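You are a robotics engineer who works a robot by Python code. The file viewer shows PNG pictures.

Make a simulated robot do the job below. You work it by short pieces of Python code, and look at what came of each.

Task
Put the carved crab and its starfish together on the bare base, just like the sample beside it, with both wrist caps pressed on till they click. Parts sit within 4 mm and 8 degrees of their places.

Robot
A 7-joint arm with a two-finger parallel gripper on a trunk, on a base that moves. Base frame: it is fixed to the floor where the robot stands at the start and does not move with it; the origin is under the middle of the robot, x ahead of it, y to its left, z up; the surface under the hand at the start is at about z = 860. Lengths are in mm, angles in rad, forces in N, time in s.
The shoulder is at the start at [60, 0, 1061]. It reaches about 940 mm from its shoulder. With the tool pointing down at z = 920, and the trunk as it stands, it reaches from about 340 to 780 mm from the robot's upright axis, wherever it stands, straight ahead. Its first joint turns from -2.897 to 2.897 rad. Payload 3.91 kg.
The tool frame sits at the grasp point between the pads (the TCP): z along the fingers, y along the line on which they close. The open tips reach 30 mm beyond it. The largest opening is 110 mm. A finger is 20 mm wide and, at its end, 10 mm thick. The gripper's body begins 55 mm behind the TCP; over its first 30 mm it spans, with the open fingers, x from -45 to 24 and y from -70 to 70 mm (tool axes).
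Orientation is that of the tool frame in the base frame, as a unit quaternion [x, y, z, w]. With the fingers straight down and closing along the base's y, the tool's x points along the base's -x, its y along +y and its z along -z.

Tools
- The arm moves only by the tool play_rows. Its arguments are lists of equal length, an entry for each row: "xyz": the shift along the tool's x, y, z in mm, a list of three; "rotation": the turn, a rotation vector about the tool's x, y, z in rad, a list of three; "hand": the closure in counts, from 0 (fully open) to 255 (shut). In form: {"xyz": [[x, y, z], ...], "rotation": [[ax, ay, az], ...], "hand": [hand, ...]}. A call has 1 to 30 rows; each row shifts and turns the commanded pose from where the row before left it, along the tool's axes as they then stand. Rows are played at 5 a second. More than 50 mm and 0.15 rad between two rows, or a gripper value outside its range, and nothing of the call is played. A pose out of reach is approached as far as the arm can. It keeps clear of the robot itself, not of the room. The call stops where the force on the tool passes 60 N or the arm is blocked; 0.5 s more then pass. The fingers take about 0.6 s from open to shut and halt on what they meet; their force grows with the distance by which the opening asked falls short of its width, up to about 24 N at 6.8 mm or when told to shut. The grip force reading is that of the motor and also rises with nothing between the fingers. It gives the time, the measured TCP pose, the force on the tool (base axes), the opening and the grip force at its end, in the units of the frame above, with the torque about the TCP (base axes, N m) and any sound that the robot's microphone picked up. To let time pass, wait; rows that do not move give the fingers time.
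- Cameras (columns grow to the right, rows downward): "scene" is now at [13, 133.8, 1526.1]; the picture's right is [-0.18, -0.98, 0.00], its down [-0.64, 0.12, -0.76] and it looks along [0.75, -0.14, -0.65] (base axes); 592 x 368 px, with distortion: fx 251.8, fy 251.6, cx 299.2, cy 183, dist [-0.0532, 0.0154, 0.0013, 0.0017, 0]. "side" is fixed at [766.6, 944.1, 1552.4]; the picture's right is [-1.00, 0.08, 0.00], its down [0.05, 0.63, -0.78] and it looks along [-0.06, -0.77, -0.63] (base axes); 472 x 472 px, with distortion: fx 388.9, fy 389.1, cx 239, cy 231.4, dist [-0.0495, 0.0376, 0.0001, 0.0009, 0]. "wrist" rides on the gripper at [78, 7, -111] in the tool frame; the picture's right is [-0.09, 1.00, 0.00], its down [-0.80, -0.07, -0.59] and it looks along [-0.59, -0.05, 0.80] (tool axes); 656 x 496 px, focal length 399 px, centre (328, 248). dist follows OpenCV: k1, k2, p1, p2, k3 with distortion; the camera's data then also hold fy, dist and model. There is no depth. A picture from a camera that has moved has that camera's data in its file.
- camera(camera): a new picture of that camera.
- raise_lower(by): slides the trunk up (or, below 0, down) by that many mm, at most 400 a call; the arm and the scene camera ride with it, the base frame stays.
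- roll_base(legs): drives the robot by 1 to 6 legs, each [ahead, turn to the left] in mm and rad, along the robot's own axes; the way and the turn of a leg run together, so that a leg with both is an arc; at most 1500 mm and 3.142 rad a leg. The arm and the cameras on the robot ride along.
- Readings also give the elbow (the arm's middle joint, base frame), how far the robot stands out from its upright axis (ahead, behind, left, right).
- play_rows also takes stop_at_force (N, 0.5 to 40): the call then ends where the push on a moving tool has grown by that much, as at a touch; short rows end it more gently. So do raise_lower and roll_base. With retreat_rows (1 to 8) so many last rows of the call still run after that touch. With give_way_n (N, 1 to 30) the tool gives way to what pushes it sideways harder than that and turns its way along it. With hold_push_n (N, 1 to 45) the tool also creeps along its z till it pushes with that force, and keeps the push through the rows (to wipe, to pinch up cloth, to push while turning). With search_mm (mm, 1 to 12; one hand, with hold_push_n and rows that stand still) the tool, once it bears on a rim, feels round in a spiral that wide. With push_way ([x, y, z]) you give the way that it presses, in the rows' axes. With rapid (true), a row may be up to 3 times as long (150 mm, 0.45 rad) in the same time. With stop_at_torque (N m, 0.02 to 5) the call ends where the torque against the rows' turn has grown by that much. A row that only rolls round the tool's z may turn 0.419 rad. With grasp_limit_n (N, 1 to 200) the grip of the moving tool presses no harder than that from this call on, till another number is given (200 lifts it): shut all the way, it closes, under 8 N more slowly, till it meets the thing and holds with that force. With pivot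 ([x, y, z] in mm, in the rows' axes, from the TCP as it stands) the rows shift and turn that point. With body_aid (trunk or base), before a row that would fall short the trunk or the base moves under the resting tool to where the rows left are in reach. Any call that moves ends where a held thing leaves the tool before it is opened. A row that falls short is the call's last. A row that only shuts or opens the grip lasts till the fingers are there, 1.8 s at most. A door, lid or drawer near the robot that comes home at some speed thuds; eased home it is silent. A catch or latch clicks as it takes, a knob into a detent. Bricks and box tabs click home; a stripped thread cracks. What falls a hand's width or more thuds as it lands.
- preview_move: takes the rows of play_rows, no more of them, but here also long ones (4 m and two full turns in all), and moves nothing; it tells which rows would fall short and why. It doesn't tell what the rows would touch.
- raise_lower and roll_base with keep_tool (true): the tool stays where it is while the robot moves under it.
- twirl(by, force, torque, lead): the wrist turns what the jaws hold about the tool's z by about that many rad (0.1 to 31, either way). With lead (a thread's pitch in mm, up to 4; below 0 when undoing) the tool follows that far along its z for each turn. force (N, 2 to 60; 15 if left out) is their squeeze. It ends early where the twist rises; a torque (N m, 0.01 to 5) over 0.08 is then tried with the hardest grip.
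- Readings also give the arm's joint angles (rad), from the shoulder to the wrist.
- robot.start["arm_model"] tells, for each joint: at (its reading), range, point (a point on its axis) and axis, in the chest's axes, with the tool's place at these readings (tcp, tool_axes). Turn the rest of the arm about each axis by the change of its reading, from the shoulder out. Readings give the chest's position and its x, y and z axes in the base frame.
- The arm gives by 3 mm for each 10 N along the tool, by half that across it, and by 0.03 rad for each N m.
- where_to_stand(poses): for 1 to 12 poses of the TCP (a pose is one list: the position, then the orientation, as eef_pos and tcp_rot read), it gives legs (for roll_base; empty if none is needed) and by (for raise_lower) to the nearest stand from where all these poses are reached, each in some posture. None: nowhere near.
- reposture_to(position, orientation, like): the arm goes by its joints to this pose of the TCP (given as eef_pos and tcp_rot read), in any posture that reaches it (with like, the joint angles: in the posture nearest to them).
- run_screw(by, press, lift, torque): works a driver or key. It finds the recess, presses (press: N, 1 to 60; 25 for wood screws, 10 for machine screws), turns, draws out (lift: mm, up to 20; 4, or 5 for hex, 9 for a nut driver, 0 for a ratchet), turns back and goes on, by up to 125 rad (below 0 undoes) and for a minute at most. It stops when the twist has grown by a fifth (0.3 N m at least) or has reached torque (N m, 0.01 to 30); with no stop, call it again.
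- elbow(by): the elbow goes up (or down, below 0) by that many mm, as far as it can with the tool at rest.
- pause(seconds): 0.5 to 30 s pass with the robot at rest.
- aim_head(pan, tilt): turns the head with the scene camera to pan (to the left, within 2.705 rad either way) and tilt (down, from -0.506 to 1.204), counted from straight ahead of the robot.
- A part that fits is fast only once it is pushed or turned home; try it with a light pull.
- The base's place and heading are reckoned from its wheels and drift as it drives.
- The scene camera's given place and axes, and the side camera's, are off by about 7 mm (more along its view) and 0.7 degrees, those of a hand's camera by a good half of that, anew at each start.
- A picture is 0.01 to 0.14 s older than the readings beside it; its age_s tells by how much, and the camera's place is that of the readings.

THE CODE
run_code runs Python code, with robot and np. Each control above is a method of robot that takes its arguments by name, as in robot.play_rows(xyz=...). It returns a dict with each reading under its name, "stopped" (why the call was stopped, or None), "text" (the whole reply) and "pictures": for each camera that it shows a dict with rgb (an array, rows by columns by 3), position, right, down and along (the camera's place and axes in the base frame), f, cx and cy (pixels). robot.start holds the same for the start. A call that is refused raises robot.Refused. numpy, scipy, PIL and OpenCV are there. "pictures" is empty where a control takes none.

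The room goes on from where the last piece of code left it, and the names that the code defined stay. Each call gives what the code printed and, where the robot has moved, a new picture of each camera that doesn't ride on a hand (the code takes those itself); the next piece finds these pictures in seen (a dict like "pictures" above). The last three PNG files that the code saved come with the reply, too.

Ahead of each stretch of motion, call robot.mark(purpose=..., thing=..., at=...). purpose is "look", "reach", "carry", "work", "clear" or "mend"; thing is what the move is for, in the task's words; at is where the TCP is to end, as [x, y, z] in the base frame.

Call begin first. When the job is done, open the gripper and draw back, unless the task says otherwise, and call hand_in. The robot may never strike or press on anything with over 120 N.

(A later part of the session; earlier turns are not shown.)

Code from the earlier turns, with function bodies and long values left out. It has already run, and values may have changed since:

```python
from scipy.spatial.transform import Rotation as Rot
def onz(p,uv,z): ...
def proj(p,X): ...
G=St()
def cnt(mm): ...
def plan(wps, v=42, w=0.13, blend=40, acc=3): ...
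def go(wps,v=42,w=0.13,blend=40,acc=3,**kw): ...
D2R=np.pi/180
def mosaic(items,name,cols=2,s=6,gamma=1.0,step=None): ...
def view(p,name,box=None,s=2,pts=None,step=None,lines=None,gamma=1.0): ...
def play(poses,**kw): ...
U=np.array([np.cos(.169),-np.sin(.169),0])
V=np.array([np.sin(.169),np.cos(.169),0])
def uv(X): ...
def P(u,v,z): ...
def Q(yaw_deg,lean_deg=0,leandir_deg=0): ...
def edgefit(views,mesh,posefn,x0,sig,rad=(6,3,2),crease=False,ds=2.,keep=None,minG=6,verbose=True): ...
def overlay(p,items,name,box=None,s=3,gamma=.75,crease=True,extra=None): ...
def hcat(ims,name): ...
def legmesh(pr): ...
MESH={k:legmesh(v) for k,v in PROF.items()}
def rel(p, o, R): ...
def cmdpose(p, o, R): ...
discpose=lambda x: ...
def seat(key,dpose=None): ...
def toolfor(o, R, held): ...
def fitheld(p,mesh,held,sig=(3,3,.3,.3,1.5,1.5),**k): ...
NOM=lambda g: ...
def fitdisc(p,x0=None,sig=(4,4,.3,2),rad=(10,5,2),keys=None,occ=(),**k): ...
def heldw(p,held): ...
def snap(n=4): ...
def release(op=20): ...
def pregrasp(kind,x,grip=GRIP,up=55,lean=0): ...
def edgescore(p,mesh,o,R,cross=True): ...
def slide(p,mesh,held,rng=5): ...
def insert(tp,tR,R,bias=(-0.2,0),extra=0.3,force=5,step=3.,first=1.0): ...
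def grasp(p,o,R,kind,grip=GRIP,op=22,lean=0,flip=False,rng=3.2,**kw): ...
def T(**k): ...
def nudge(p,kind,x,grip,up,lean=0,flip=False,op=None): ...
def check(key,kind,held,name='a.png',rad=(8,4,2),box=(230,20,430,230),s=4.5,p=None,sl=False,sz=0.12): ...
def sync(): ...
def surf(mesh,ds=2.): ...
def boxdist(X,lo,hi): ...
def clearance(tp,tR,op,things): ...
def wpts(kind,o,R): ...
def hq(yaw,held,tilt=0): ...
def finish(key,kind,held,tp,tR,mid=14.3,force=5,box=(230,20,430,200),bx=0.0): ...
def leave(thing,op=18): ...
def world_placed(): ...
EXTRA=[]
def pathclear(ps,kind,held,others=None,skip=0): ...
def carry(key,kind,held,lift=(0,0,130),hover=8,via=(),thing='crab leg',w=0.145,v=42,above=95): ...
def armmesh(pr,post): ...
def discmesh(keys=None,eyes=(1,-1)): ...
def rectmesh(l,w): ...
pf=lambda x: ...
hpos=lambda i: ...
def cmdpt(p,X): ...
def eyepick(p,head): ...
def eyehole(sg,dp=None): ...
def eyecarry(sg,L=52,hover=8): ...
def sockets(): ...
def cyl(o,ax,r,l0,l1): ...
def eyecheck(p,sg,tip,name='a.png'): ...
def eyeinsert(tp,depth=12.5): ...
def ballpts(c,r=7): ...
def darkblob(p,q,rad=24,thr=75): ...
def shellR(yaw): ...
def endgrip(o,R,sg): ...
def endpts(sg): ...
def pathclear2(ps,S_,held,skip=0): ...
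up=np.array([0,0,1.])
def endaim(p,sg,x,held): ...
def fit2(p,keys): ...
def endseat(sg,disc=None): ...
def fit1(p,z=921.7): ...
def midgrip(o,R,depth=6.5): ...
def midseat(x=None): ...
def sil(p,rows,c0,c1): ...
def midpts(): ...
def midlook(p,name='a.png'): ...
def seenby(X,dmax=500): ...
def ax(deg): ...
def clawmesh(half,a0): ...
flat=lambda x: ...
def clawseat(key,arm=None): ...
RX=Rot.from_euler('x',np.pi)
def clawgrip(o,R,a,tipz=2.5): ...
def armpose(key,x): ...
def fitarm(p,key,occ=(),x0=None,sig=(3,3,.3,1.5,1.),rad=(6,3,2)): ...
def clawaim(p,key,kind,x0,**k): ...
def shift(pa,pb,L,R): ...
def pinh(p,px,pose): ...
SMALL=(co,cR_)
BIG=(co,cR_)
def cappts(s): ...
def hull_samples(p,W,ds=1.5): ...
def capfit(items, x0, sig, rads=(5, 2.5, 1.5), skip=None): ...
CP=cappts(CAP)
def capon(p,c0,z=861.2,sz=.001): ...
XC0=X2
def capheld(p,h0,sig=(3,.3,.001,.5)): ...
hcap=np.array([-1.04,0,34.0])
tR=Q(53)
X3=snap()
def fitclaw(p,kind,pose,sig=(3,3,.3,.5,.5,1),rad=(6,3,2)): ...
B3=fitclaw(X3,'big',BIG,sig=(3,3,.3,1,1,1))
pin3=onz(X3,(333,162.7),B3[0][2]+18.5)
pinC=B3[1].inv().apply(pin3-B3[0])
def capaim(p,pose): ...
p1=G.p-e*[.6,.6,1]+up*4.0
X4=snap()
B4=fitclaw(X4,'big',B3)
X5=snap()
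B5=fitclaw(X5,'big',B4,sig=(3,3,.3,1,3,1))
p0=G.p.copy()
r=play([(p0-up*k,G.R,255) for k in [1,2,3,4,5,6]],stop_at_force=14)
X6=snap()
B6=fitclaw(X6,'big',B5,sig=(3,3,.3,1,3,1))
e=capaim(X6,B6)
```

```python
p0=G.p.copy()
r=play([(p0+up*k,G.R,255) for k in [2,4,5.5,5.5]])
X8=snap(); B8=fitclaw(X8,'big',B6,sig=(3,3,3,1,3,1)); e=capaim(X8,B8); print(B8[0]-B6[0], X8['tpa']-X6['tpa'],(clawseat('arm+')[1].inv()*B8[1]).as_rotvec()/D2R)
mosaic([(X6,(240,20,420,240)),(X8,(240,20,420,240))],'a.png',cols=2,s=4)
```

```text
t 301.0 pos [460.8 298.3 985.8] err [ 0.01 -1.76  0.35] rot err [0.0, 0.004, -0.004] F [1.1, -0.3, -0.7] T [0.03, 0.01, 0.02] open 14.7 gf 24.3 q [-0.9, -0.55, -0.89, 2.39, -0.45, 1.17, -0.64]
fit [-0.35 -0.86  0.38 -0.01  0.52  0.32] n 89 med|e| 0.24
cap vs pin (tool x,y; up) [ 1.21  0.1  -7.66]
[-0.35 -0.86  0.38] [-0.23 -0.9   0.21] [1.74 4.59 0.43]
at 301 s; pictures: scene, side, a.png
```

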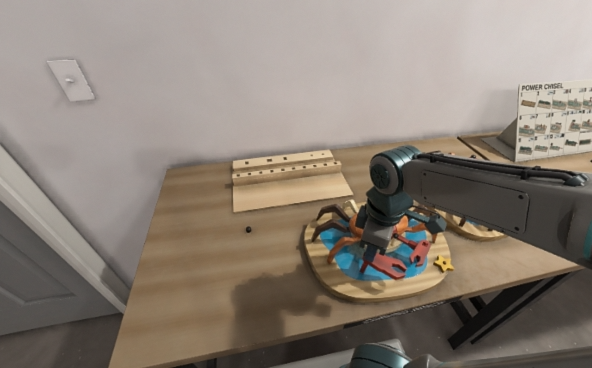

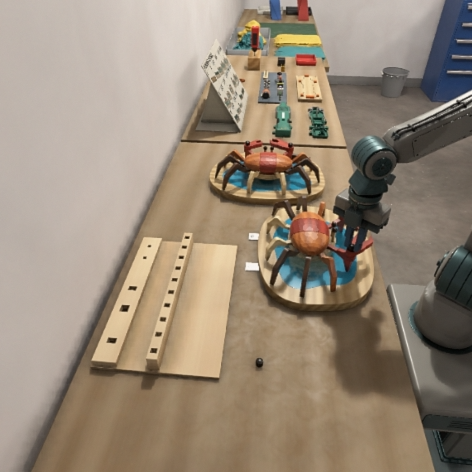

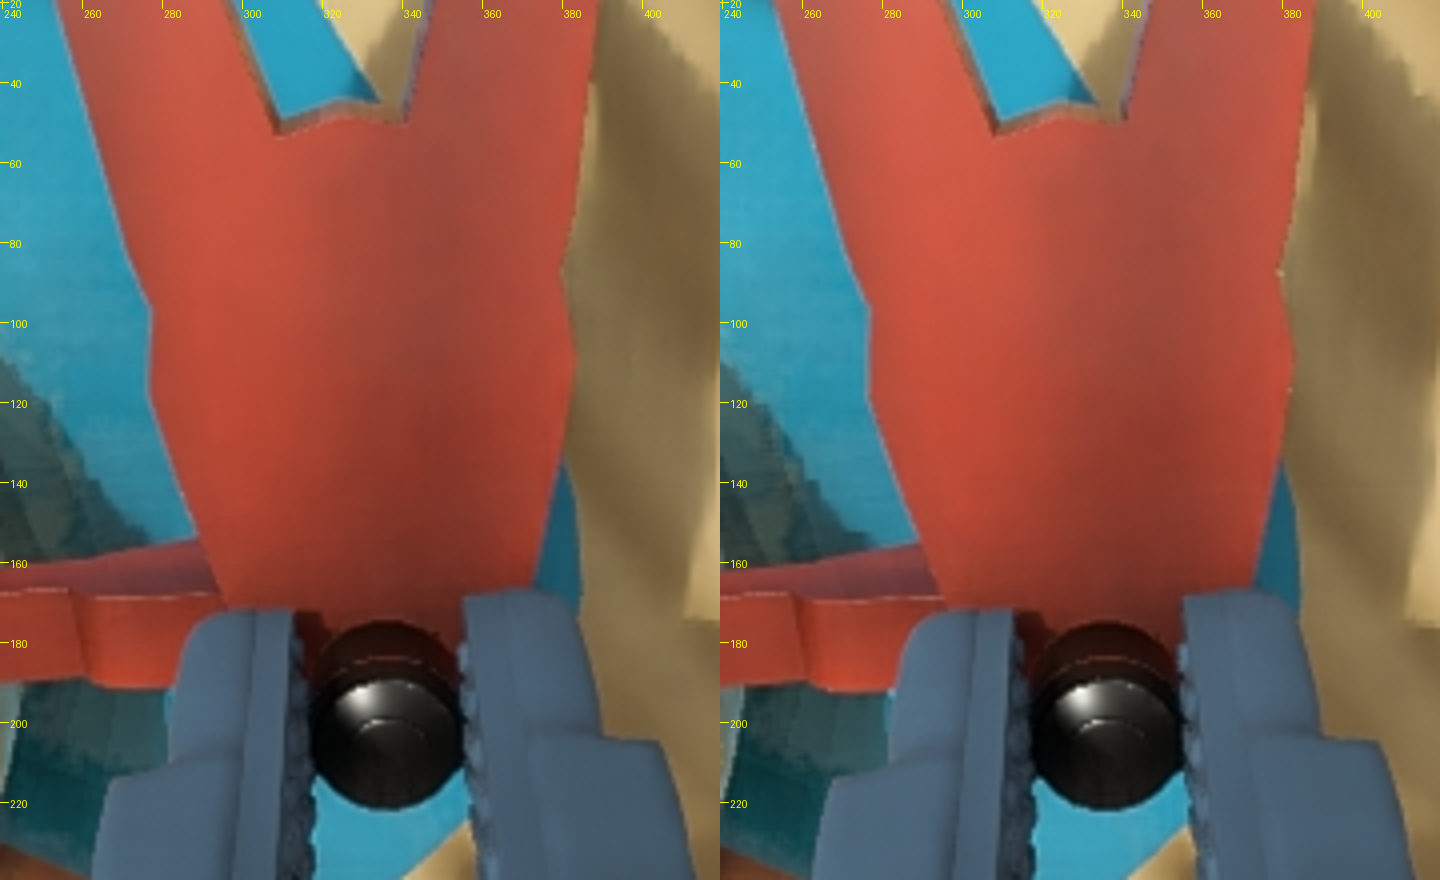

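```python
p0=G.p.copy()
r=play([(p0+up*k,G.R,255) for k in [1,2]],stop_at_force=3)
X9=snap(); B9=fitclaw(X9,'big',B8,sig=(3,3,3,1,3,1)); e=capaim(X9,B9); print(B9[0]-B8[0], X9['tpa']-X8['tpa'],(clawseat('arm+')[1].inv()*B9[1]).as_rotvec()/D2R)
mosaic([(X8,(200,20,420,240)),(X9,(200,20,420,240))],'a.png',cols=2,s=3.3)
```

```text
t 301.7 pos [459.9 297.9 987.9] err [-0.89 -2.16  0.45] rot err [0.002, 0.005, -0.004] F [0.8, -0.5, -0.5] T [0.0, 0.01, 0.0] open 14.7 gf 24.4 q [-0.9, -0.55, -0.88, 2.38, -0.45, 1.17, -0.64]
fit [-0.59  0.14  2.21 -0.38  0.18 -0.05] n 87 med|e| 0.27
cap vs pin (tool x,y; up) [ 1.24  0.13 -7.67]
[-0.59  0.14  2.21] [-0.55 -0.05  2.19] [1.36 4.78 0.4 ]
at 302 s; pictures: scene, side, a.png
```

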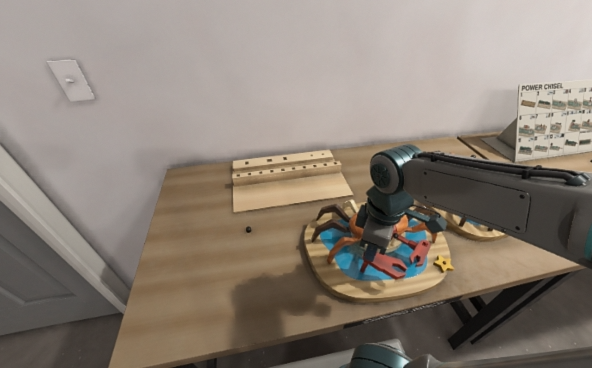

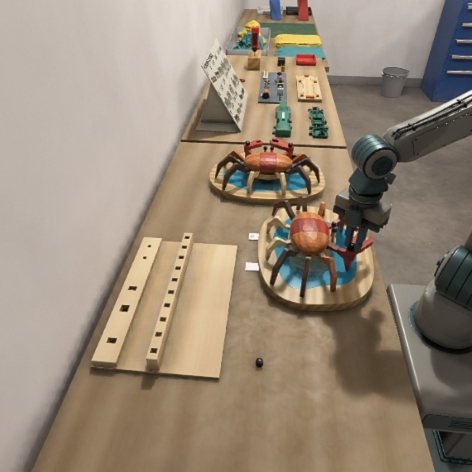

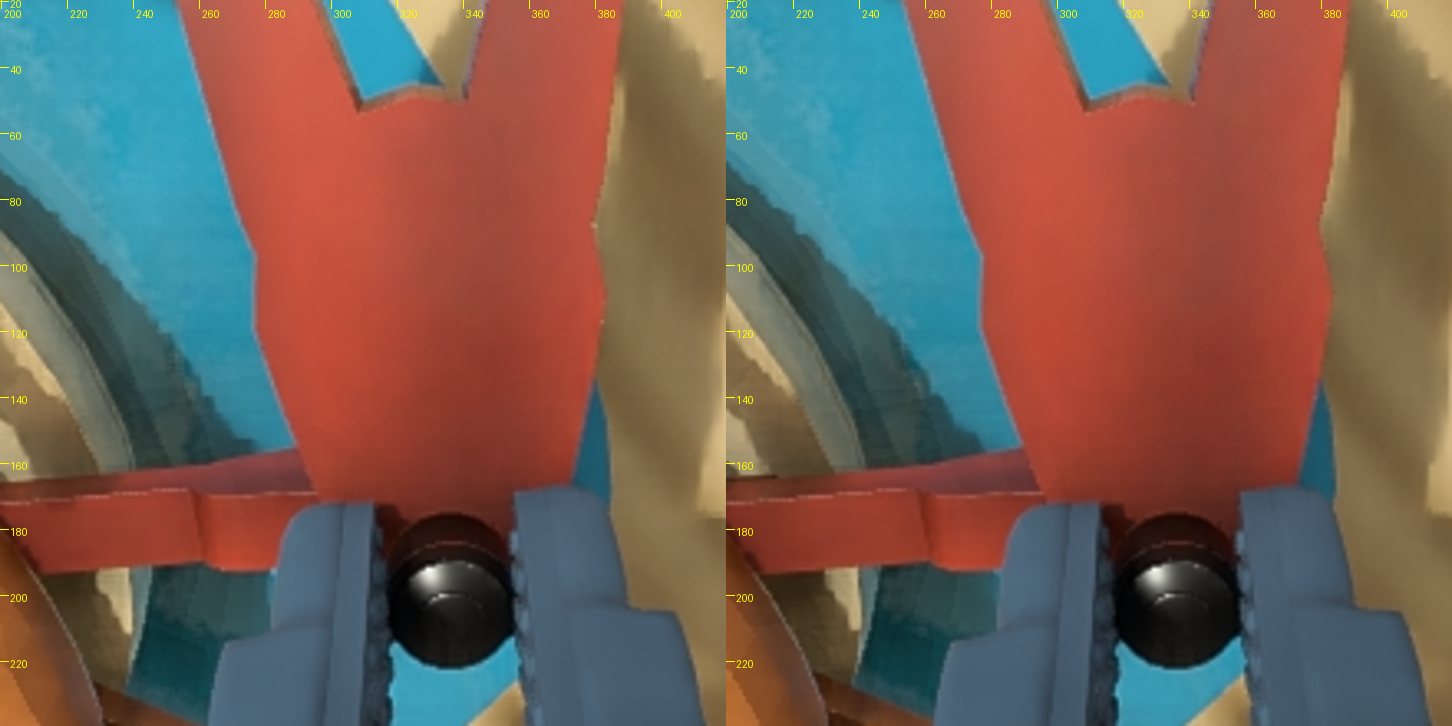

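```python
p0=G.p.copy()
r=play([(p0-up*k+tR.apply([-0.3,0,0]),G.R,255) for k in [1.5,3.0]],stop_at_force=3)
robot.mark(purpose='clear',thing='first wrist cap',at=(G.p+[0,0,45]).tolist())
release(26); sync()
X9=snap(); B9=fitclaw(X9,'big',B8,sig=(3,3,3,1,3,1)); so0,sR0=clawseat('arm+'); print(sR0.inv().apply(B9[0]-so0),(sR0.inv()*B9[1]).as_rotvec()/D2R)
overlay(X9,[(MESH['big'],*B9)],'a.png',box=(150,0,450,260),s=4); XB9=X9
```

```text
t 302.5 pos [460.7 299.  985. ] err [-0.31 -1.26  0.55] rot err [0.001, 0.003, -0.004] F [-0.1, -0.5, 2.6] T [-0.02, 0.02, -0.02] open 14.7 gf 24.4 q [-0.9, -0.55, -0.89, 2.39, -0.45, 1.16, -0.64]
t 303.1 pos [460.7 299.8 982.8] err [-0.31 -0.46 -1.65] rot err [0.0, 0.004, -0.004] F [0.6, -0.1, -0.2] T [0.01, -0.02, 0.0] open 25.6 gf 0.0 q [-0.9, -0.54, -0.89, 2.39, -0.45, 1.16, -0.64]
   > mean force: [0.36, 0.26, 1.35]
fit [-0.16  1.07 -2.07  0.21  0.23 -0.27] n 96 med|e| 0.33
[ 1.13 -0.67  0.54] [1.94 4.83 0.15]
at 303 s; pictures: scene, side, a.png
```

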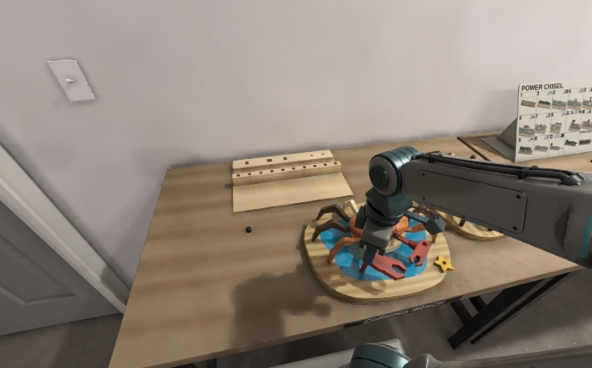

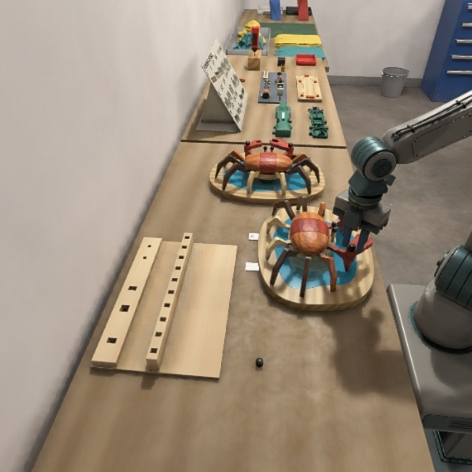

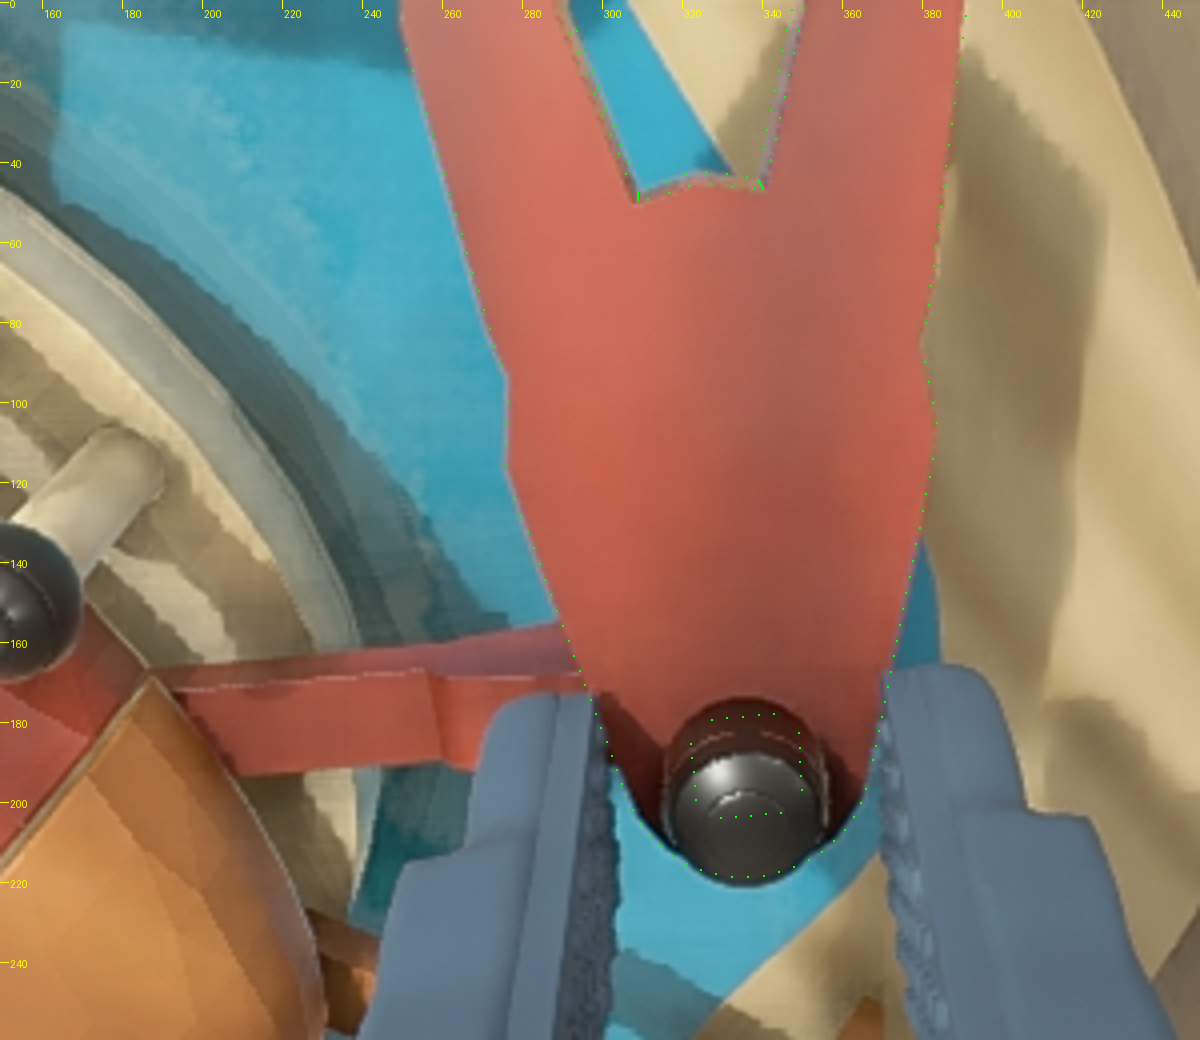

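```python
BIG=B9; EXTRA[-1]=BIG[1].apply(surf(MESH['big']))+BIG[0]; EXTRA.append(CP+BIG[0]+BIG[1].apply([0,0,12.3]))
c2=P(600,639.3,861.3); t=Q(5); g=c2+up*33.5; pre=g+up*21
robot.mark(purpose='reach',thing='second wrist cap',at=g.tolist())
wps=[(G.p+up*45,G.R,cnt(28)),(pre+up*95-U*25-V*35,t,cnt(30)),(pre+up*2,t,cnt(30))]
print(pathclear2(plan(wps),None,None))
r=go(wps)
X1=snap(); view(X1,'a.png',(200,80,480,300),3.5)
c=capon(X1,(600,639.3)); capon(X1,uv(c),sz=5); print(X1['tRa'].inv().apply(c-X1['tpa']))
```

```text
[(99.0, 7.4, 87), (99.0, 28.4, 110), (99.0, 39.4, 119), (99.0, 37.8, 116), (99.0, 35.5, 113), (99.0, 44.8, 111), (99.0, 63.0, 112), (99.0, 86.4, 123), (99.0, 114.2, 138), (99.0, 132.5, 139), (99.0, 143.0, 128), (99.0, 150.3, 126), (99.0, 154.5, 126)]
t 306.2 pos [697.9 529.4 920.1] err [-1.08  0.13  2.3 ] rot err [0.002, -0.004, 0.008] F [-0.5, -0.7, -0.3] T [0.02, -0.01, -0.02] open 29.3 gf 0.1 q [-0.93, 0.43, -0.66, 1.85, 0.32, 0.96, 0.04]
capfit [599.79 639.46 861.2 ] 54 0.12
capfit [600.26 639.48 860.22] 53 0.15
[-0.81  0.28 58.2 ]
at 306 s; pictures: scene, side, a.png
```

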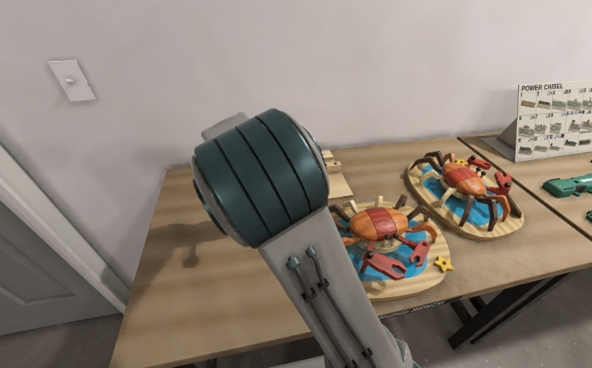

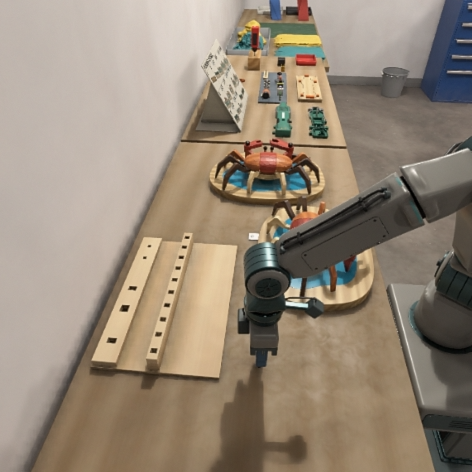

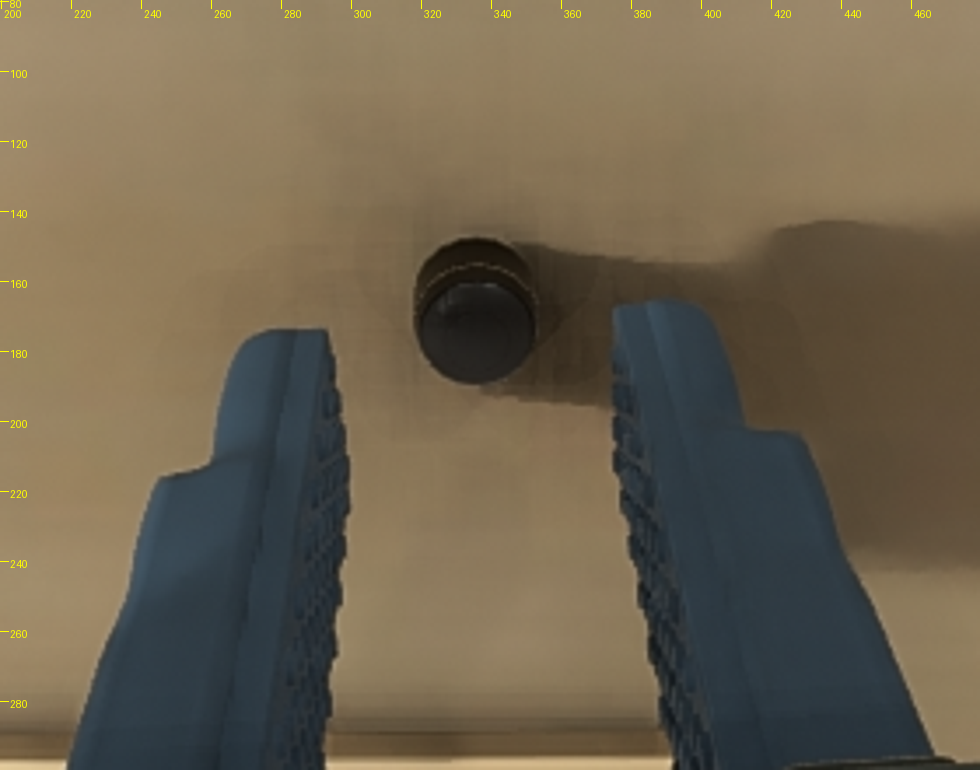

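```python
g=c+up*33.2+(G.p-X1['tpa'])*[.5,.5,0]+up*0.2
r=go([(g,t,cnt(26))],v=9,acc=2,stop_at_force=5)
X2=snap(); c=capon(X2,uv(c)); capon(X2,uv(c),sz=5); hc=X2['tRa'].inv().apply(c-X2['tpa']); print(hc); view(X2,'a.png',(260,130,420,270),6,gamma=.7)
```

```text
t 307.6 pos [699.2 528.2 895.4] err [-0.21 -1.32  0.8 ] rot err [-0.0, -0.004, -0.002] F [0.0, 0.0, 0.3] T [0.01, 0.02, -0.02] open 26.5 gf 0.0 q [-0.93, 0.47, -0.67, 1.88, 0.37, 0.91, 0.0]
capfit [600.14 639.99 861.2 ] 41 0.33
capfit [601.84 640.35 858.15] 40 0.32
[-0.18  1.19 33.65]
at 308 s; pictures: scene, side, a.png
```

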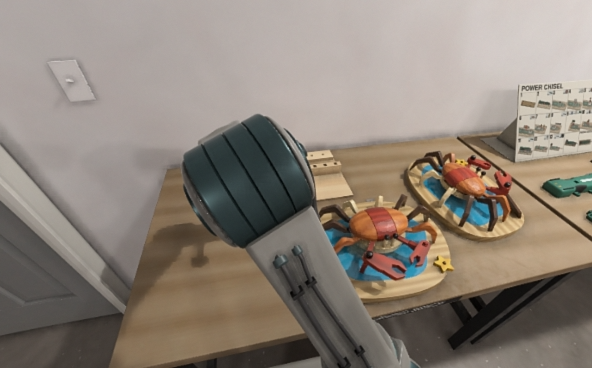

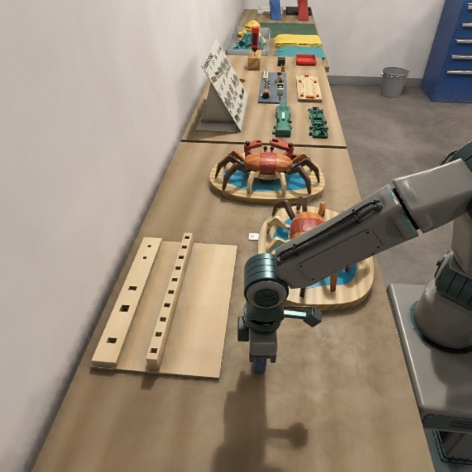

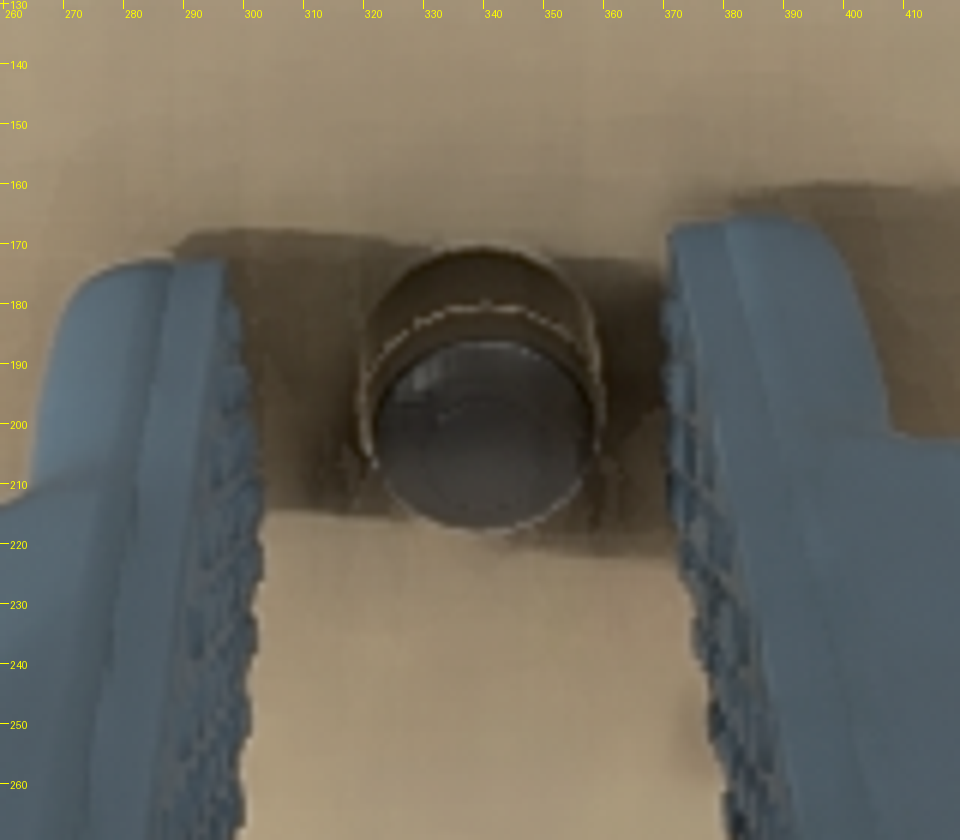

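```python
r=play([(G.p,G.R,cnt(19)),(G.p,G.R,255)])
X2=snap(); a=view(X2,None,(290,150,390,240),6,gamma=.7); b=view(XC0,None,(290,150,390,240),6,gamma=.7); hcat([a,b],'c.png')
hc=capheld(X2,[-0.2,0,34.0])
if 14<r['opening']<15.5 and abs(hc[0])<2:
    hcap=np.array([hc[0],0,34.2])
    pinM=clawseat('arm-')[0]+up*19.2+clawseat('arm-')[1].apply([3.0,0,0]); print(uv(pinM))
    tR=Q(-50); tp=pinM-tR.apply(hcap)
    robot.mark(purpose='carry',thing='second wrist cap',at=(tp-up*7).tolist())
    wps=[(G.p+up*130,G.R,255),(tp+up*45+U*20+V*40,tR,255),(tp+up*27,tR,255)]
    pc=pathclear2(plan(wps),CP,(hcap,RX)); print(pc)
    if min(min(x[:2]) for x in pc)>20:
        r=go(wps)
        X3=snap(); view(X3,'a.png',None,2); view(X3,'b.png',(290,110,390,210),9,gamma=.7,pts=proj(X3,np.array([pinM])))
```

```text
t 308.6 pos [699.3 530.3 895.4] err [-0.11  0.78  0.8 ] rot err [-0.0, -0.002, 0.006] F [0.5, -0.7, 0.3] T [0.02, 0.0, -0.02] open 14.5 gf 23.8 q [-0.93, 0.47, -0.66, 1.88, 0.36, 0.91, 0.0]
   > mean force: [-0.06, 0.24, 0.16]
capfit [-1.16  0.04 34.   -0.15] 24 0.13
[406.74 231.66 956.95]
[(176.2, 159.7, 124), (176.6, 163.0, 134), (183.3, 170.3, 157), (182.6, 170.3, 175), (159.0, 148.0, 165), (122.0, 112.7, 141), (88.3, 82.6, 126), (61.7, 58.1, 121), (38.3, 38.0, 122), (34.7, 38.4, 122), (43.9, 45.3, 124), (40.1, 42.7, 125), (36.7, 40.9, 126), (39.6, 39.0, 123), (37.1, 40.9, 114), (31.0, 35.3, 109)]
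t 312.2 pos [ 439.9  160.1 1017.8] err [ 0.57 -0.84 -0.35] rot err [-0.003, -0.005, 0.002] F [0.0, 0.0, 0.5] T [-0.04, 0.01, -0.02] open 14.5 gf 24.0 q [-0.66, -0.38, -1.14, 2.14, -0.37, 1.18, 0.56]
at 312 s; pictures: scene, side, c.png, a.png, b.png
```

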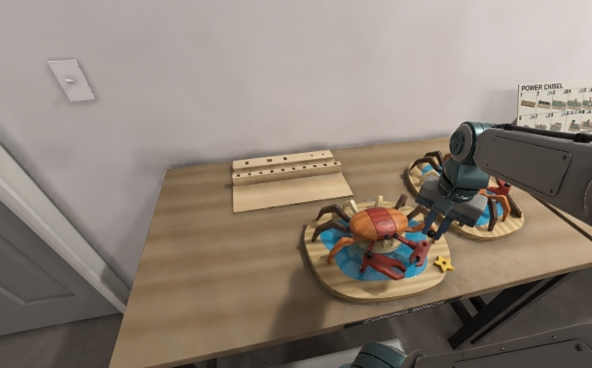

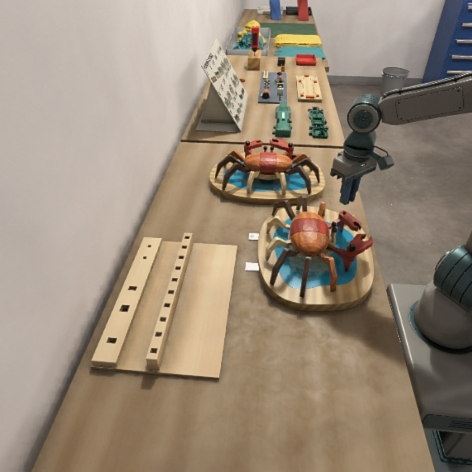

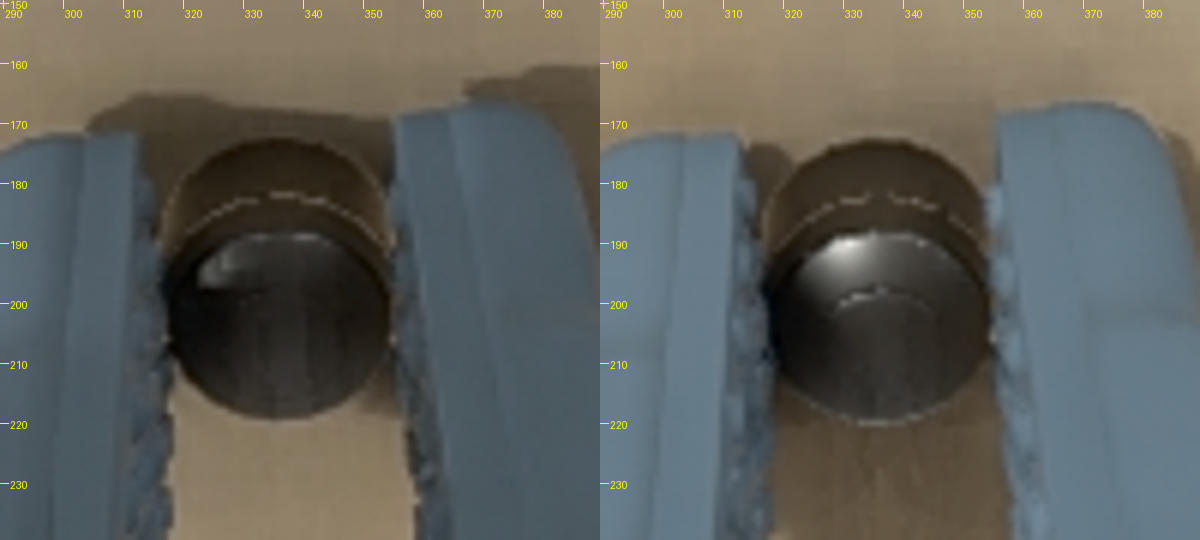

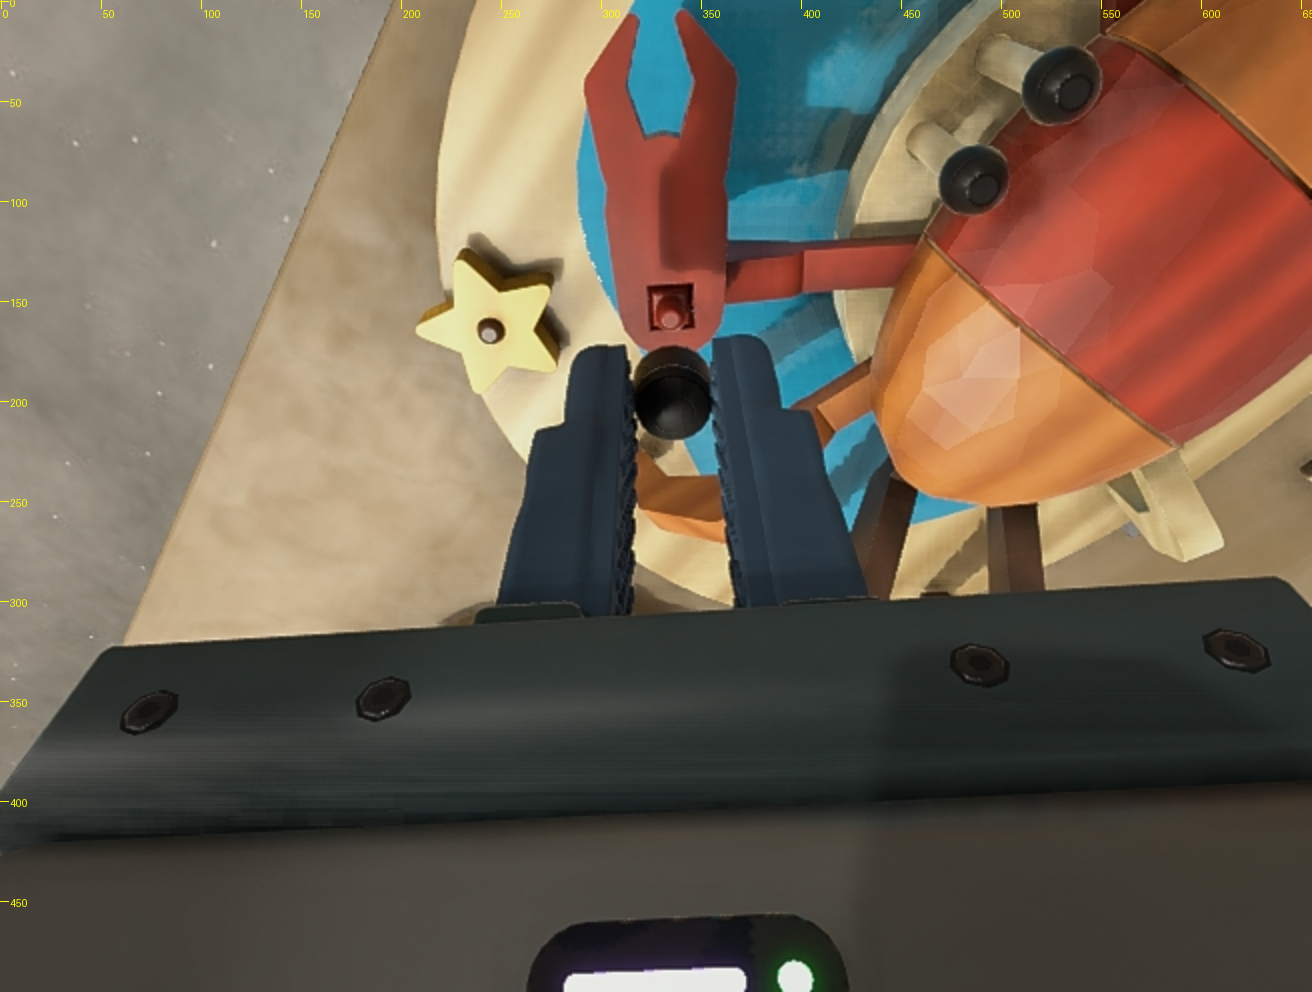

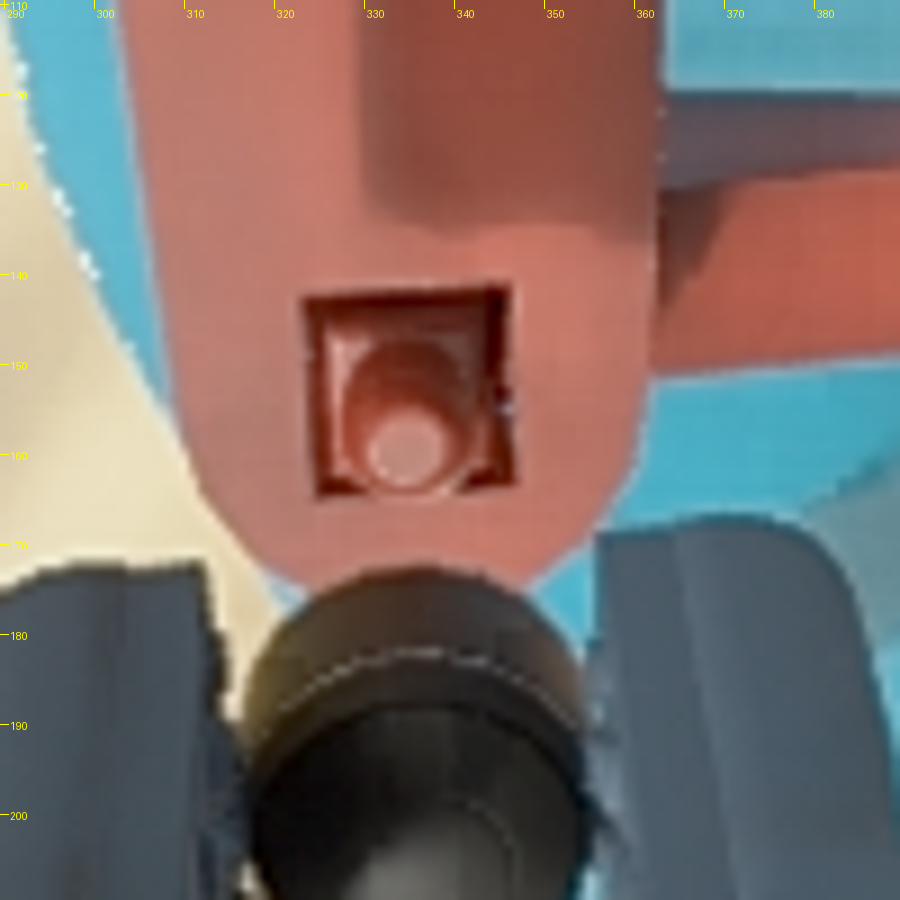

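```python
B3=fitclaw(X3,'small',SMALL,sig=(3,3,.3,1,1,1)); pin3=onz(X3,(334.6,159.5),B3[0][2]+18.5); print(uv(pin3),B3[0][2]); pinC=B3[1].inv().apply(pin3-B3[0]); print(pinC)
e=capaim(X3,B3)
p1=G.p-e*[.65,.65,1]+up*4.0
r=go([(p1,G.R,255)],v=9,acc=2,stop_at_force=3)
X4=snap(); B4=fitclaw(X4,'small',B3); e=capaim(X4,B4); overlay(X4,[(MESH['small'],*B4)],'a.png',box=(250,0,420,240),s=4.2)
```

```text
fit [-0.49 -0.35  0.21  0.3  -0.46 -0.1 ] n 134 med|e| 0.26
[406.22 231.2  958.05] 939.5547268719655
[-1.27  0.42 18.52]
cap vs pin (tool x,y; up) [-1.06 -0.23 26.64]
t 313.7 pos [439.2 160.2 996.7] err [ 0.09 -1.42  1.19] rot err [-0.004, -0.002, 0.002] F [-0.4, -0.1, -0.4] T [-0.03, -0.01, 0.04] open 14.5 gf 24.0 q [-0.69, -0.35, -1.2, 2.19, -0.37, 1.11, 0.55]
fit [ 1.2  -0.18 -0.07  0.12  0.08  0.23] n 111 med|e| 0.32
cap vs pin (tool x,y; up) [-0.09 -1.35  3.82]
at 314 s; pictures: scene, side, a.png
```

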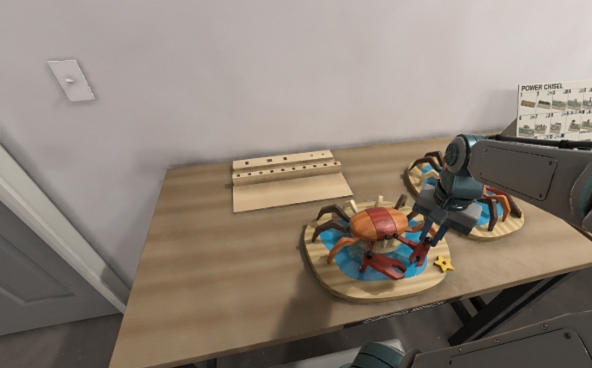

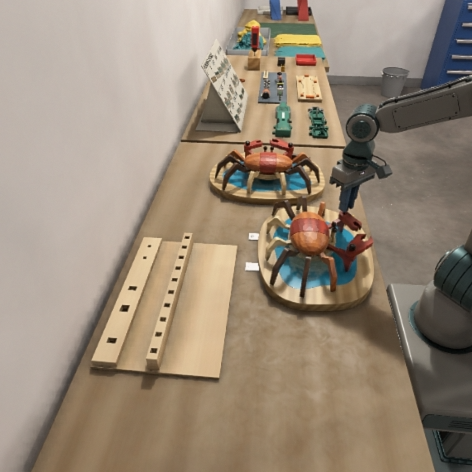

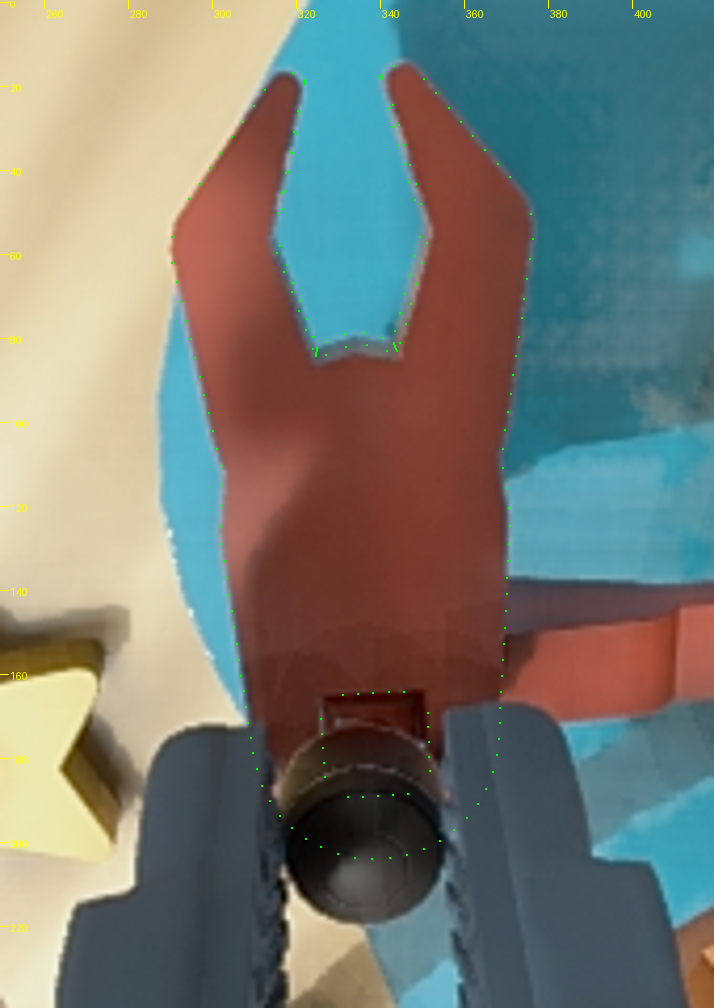

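```python
r=play([(G.p+G.R.apply([0,0.7,0])-up*2.2,G.R,255)],stop_at_force=3)
X4=snap(); B4=fitclaw(X4,'small',B4); e=capaim(X4,B4); overlay(X4,[(MESH['small'],*B4)],'a.png',box=(280,130,400,240),s=7)
```

```text
t 314.2 pos [440.4 160.2 992.9] err [ 0.68 -1.77 -0.41] rot err [-0.004, -0.002, 0.002] F [0.1, 0.6, -0.4] T [0.01, 0.01, 0.0] open 14.5 gf 24.2 q [-0.7, -0.35, -1.21, 2.19, -0.36, 1.1, 0.55]
fit [-0.71 -0.47 -0.49  0.15  0.2  -0.02] n 104 med|e| 0.32
cap vs pin (tool x,y; up) [-0.48  0.35  1.56]
at 314 s; pictures: scene, side, a.png
```

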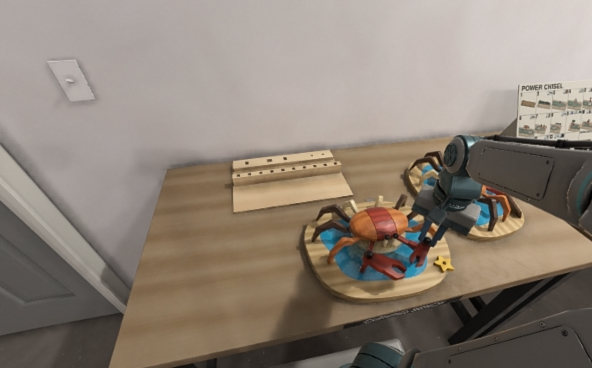

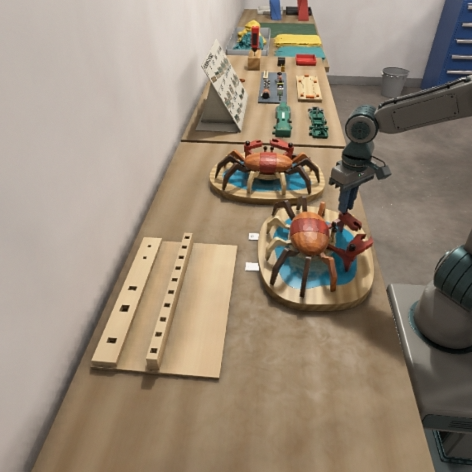

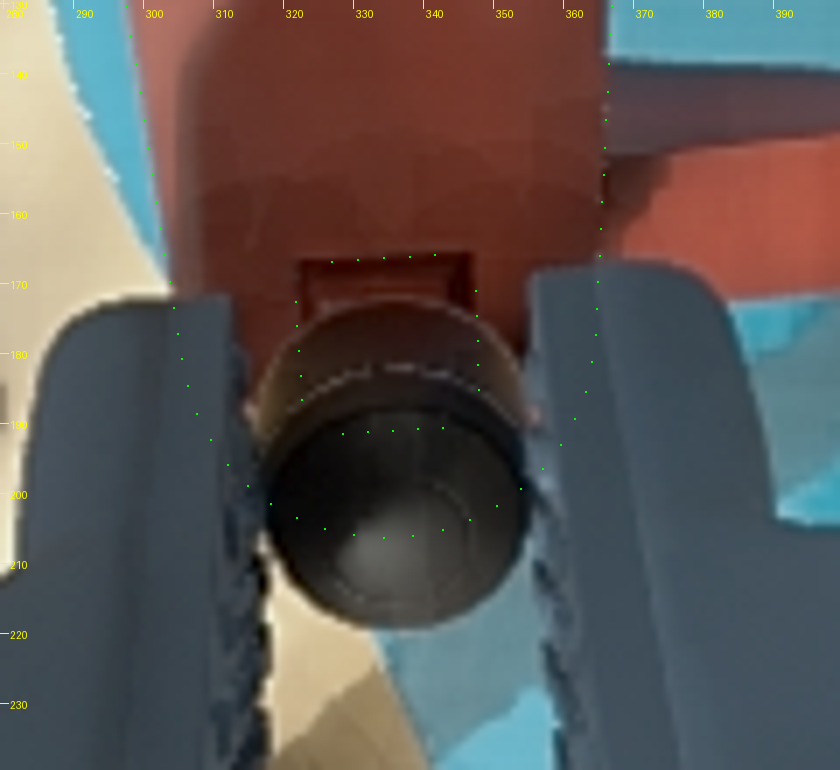

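```python
robot.mark(purpose='work',thing='second wrist cap',at=(G.p-up*9).tolist())
p0=G.p.copy()
r=play([(p0-up*k,G.R,255) for k in [1.5,3,4.5,6,7.5]],stop_at_force=4)
X5=snap(); B5=fitclaw(X5,'small',B4,sig=(3,3,.3,1,3,1)); e=capaim(X5,B5)
if e[2]<-3.5:
    p0=G.p.copy()
    r=play([(p0-up*k,G.R,255) for k in [1,2,3,4,5,6,7]],stop_at_force=14)
    print('went',(p0-G.p)[2])
    X6=snap(); B6=fitclaw(X6,'small',B5,sig=(3,3,.3,1,3,1)); e=capaim(X6,B6); overlay(X6,[(MESH['small'],*B6)],'a.png',box=(250,0,420,240),s=4.2)
    print((clawseat('arm-')[1].inv()*B6[1]).as_rotvec()/D2R)
```

```text
t 315.5 pos [438.9 160.3 988.1] err [-0.82 -1.67  2.29] rot err [-0.003, -0.005, 0.002] F [-0.2, -0.3, -0.2] T [0.02, 0.01, -0.03] open 14.5 gf 23.6 q [-0.7, -0.34, -1.23, 2.2, -0.36, 1.08, 0.54]
fit [-0.28  0.37  0.11  0.18 -1.65  0.12] n 112 med|e| 0.37
cap vs pin (tool x,y; up) [ 0.59 -0.32 -4.22]
t 317.2 pos [438.8 160.8 983.1] err [-0.92 -1.17  4.29] rot err [-0.007, -0.005, 0.004] F [-1.2, 0.2, 11.4] T [-0.06, 0.03, 0.03] open 14.5 gf 23.6 q [-0.72, -0.34, -1.25, 2.21, -0.37, 1.07, 0.55]
   > heard: snap
went 7.0
fit [-0.19  0.64  0.   -0.54 -2.59 -0.67] n 134 med|e| 0.42
cap vs pin (tool x,y; up) [ 0.96  0.17 -8.23]
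[ 0.29  4.89 -1.06]
at 317 s; pictures: scene, side, a.png
```

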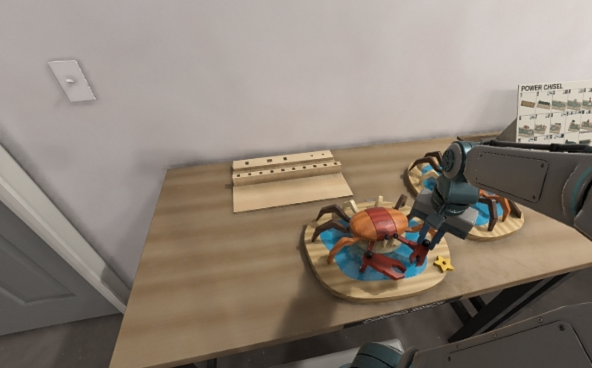

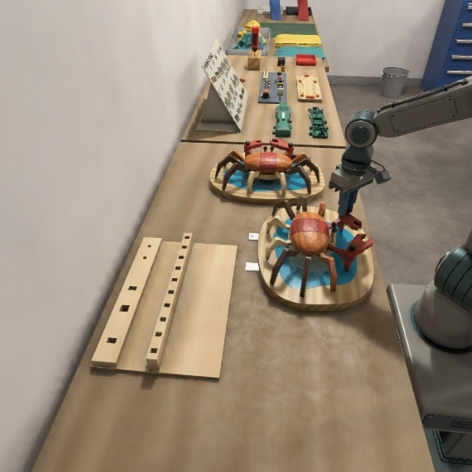

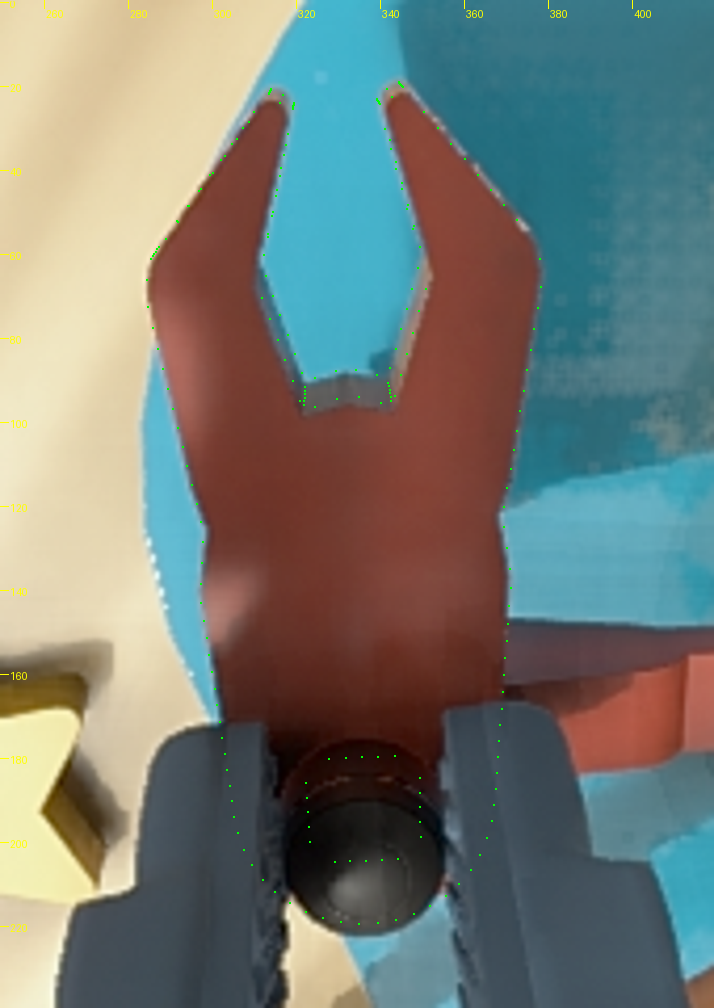

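```python
p0=G.p.copy()
r=play([(p0+up*k,G.R,255) for k in [2.5,4.5,6,6.7,6.7]])
X8=snap(); B8=fitclaw(X8,'small',B6,sig=(3,3,3,1,3,1)); e=capaim(X8,B8); print(B8[0]-B6[0], X8['tpa']-X6['tpa'],(clawseat('arm-')[1].inv()*B8[1]).as_rotvec()/D2R)
mosaic([(X6,(240,10,480,240)),(X8,(240,10,480,240))],'a.png',cols=2,s=3)
```

```text
t 318.3 pos [439.9 161.3 986.4] err [ 0.18 -0.67  0.89] rot err [-0.004, -0.002, 0.003] F [0.0, 0.4, -0.6] T [-0.01, 0.03, 0.03] open 14.4 gf 23.9 q [-0.71, -0.34, -1.23, 2.21, -0.37, 1.08, 0.55]
fit [-0.12  0.05  2.67  0.12 -0.35 -0.31] n 137 med|e| 0.41
cap vs pin (tool x,y; up) [ 1.01  0.16 -8.25]
[-0.12  0.05  2.67] [ 0.04 -0.08  2.65] [ 0.4   4.54 -1.38]
at 318 s; pictures: scene, side, a.png
```

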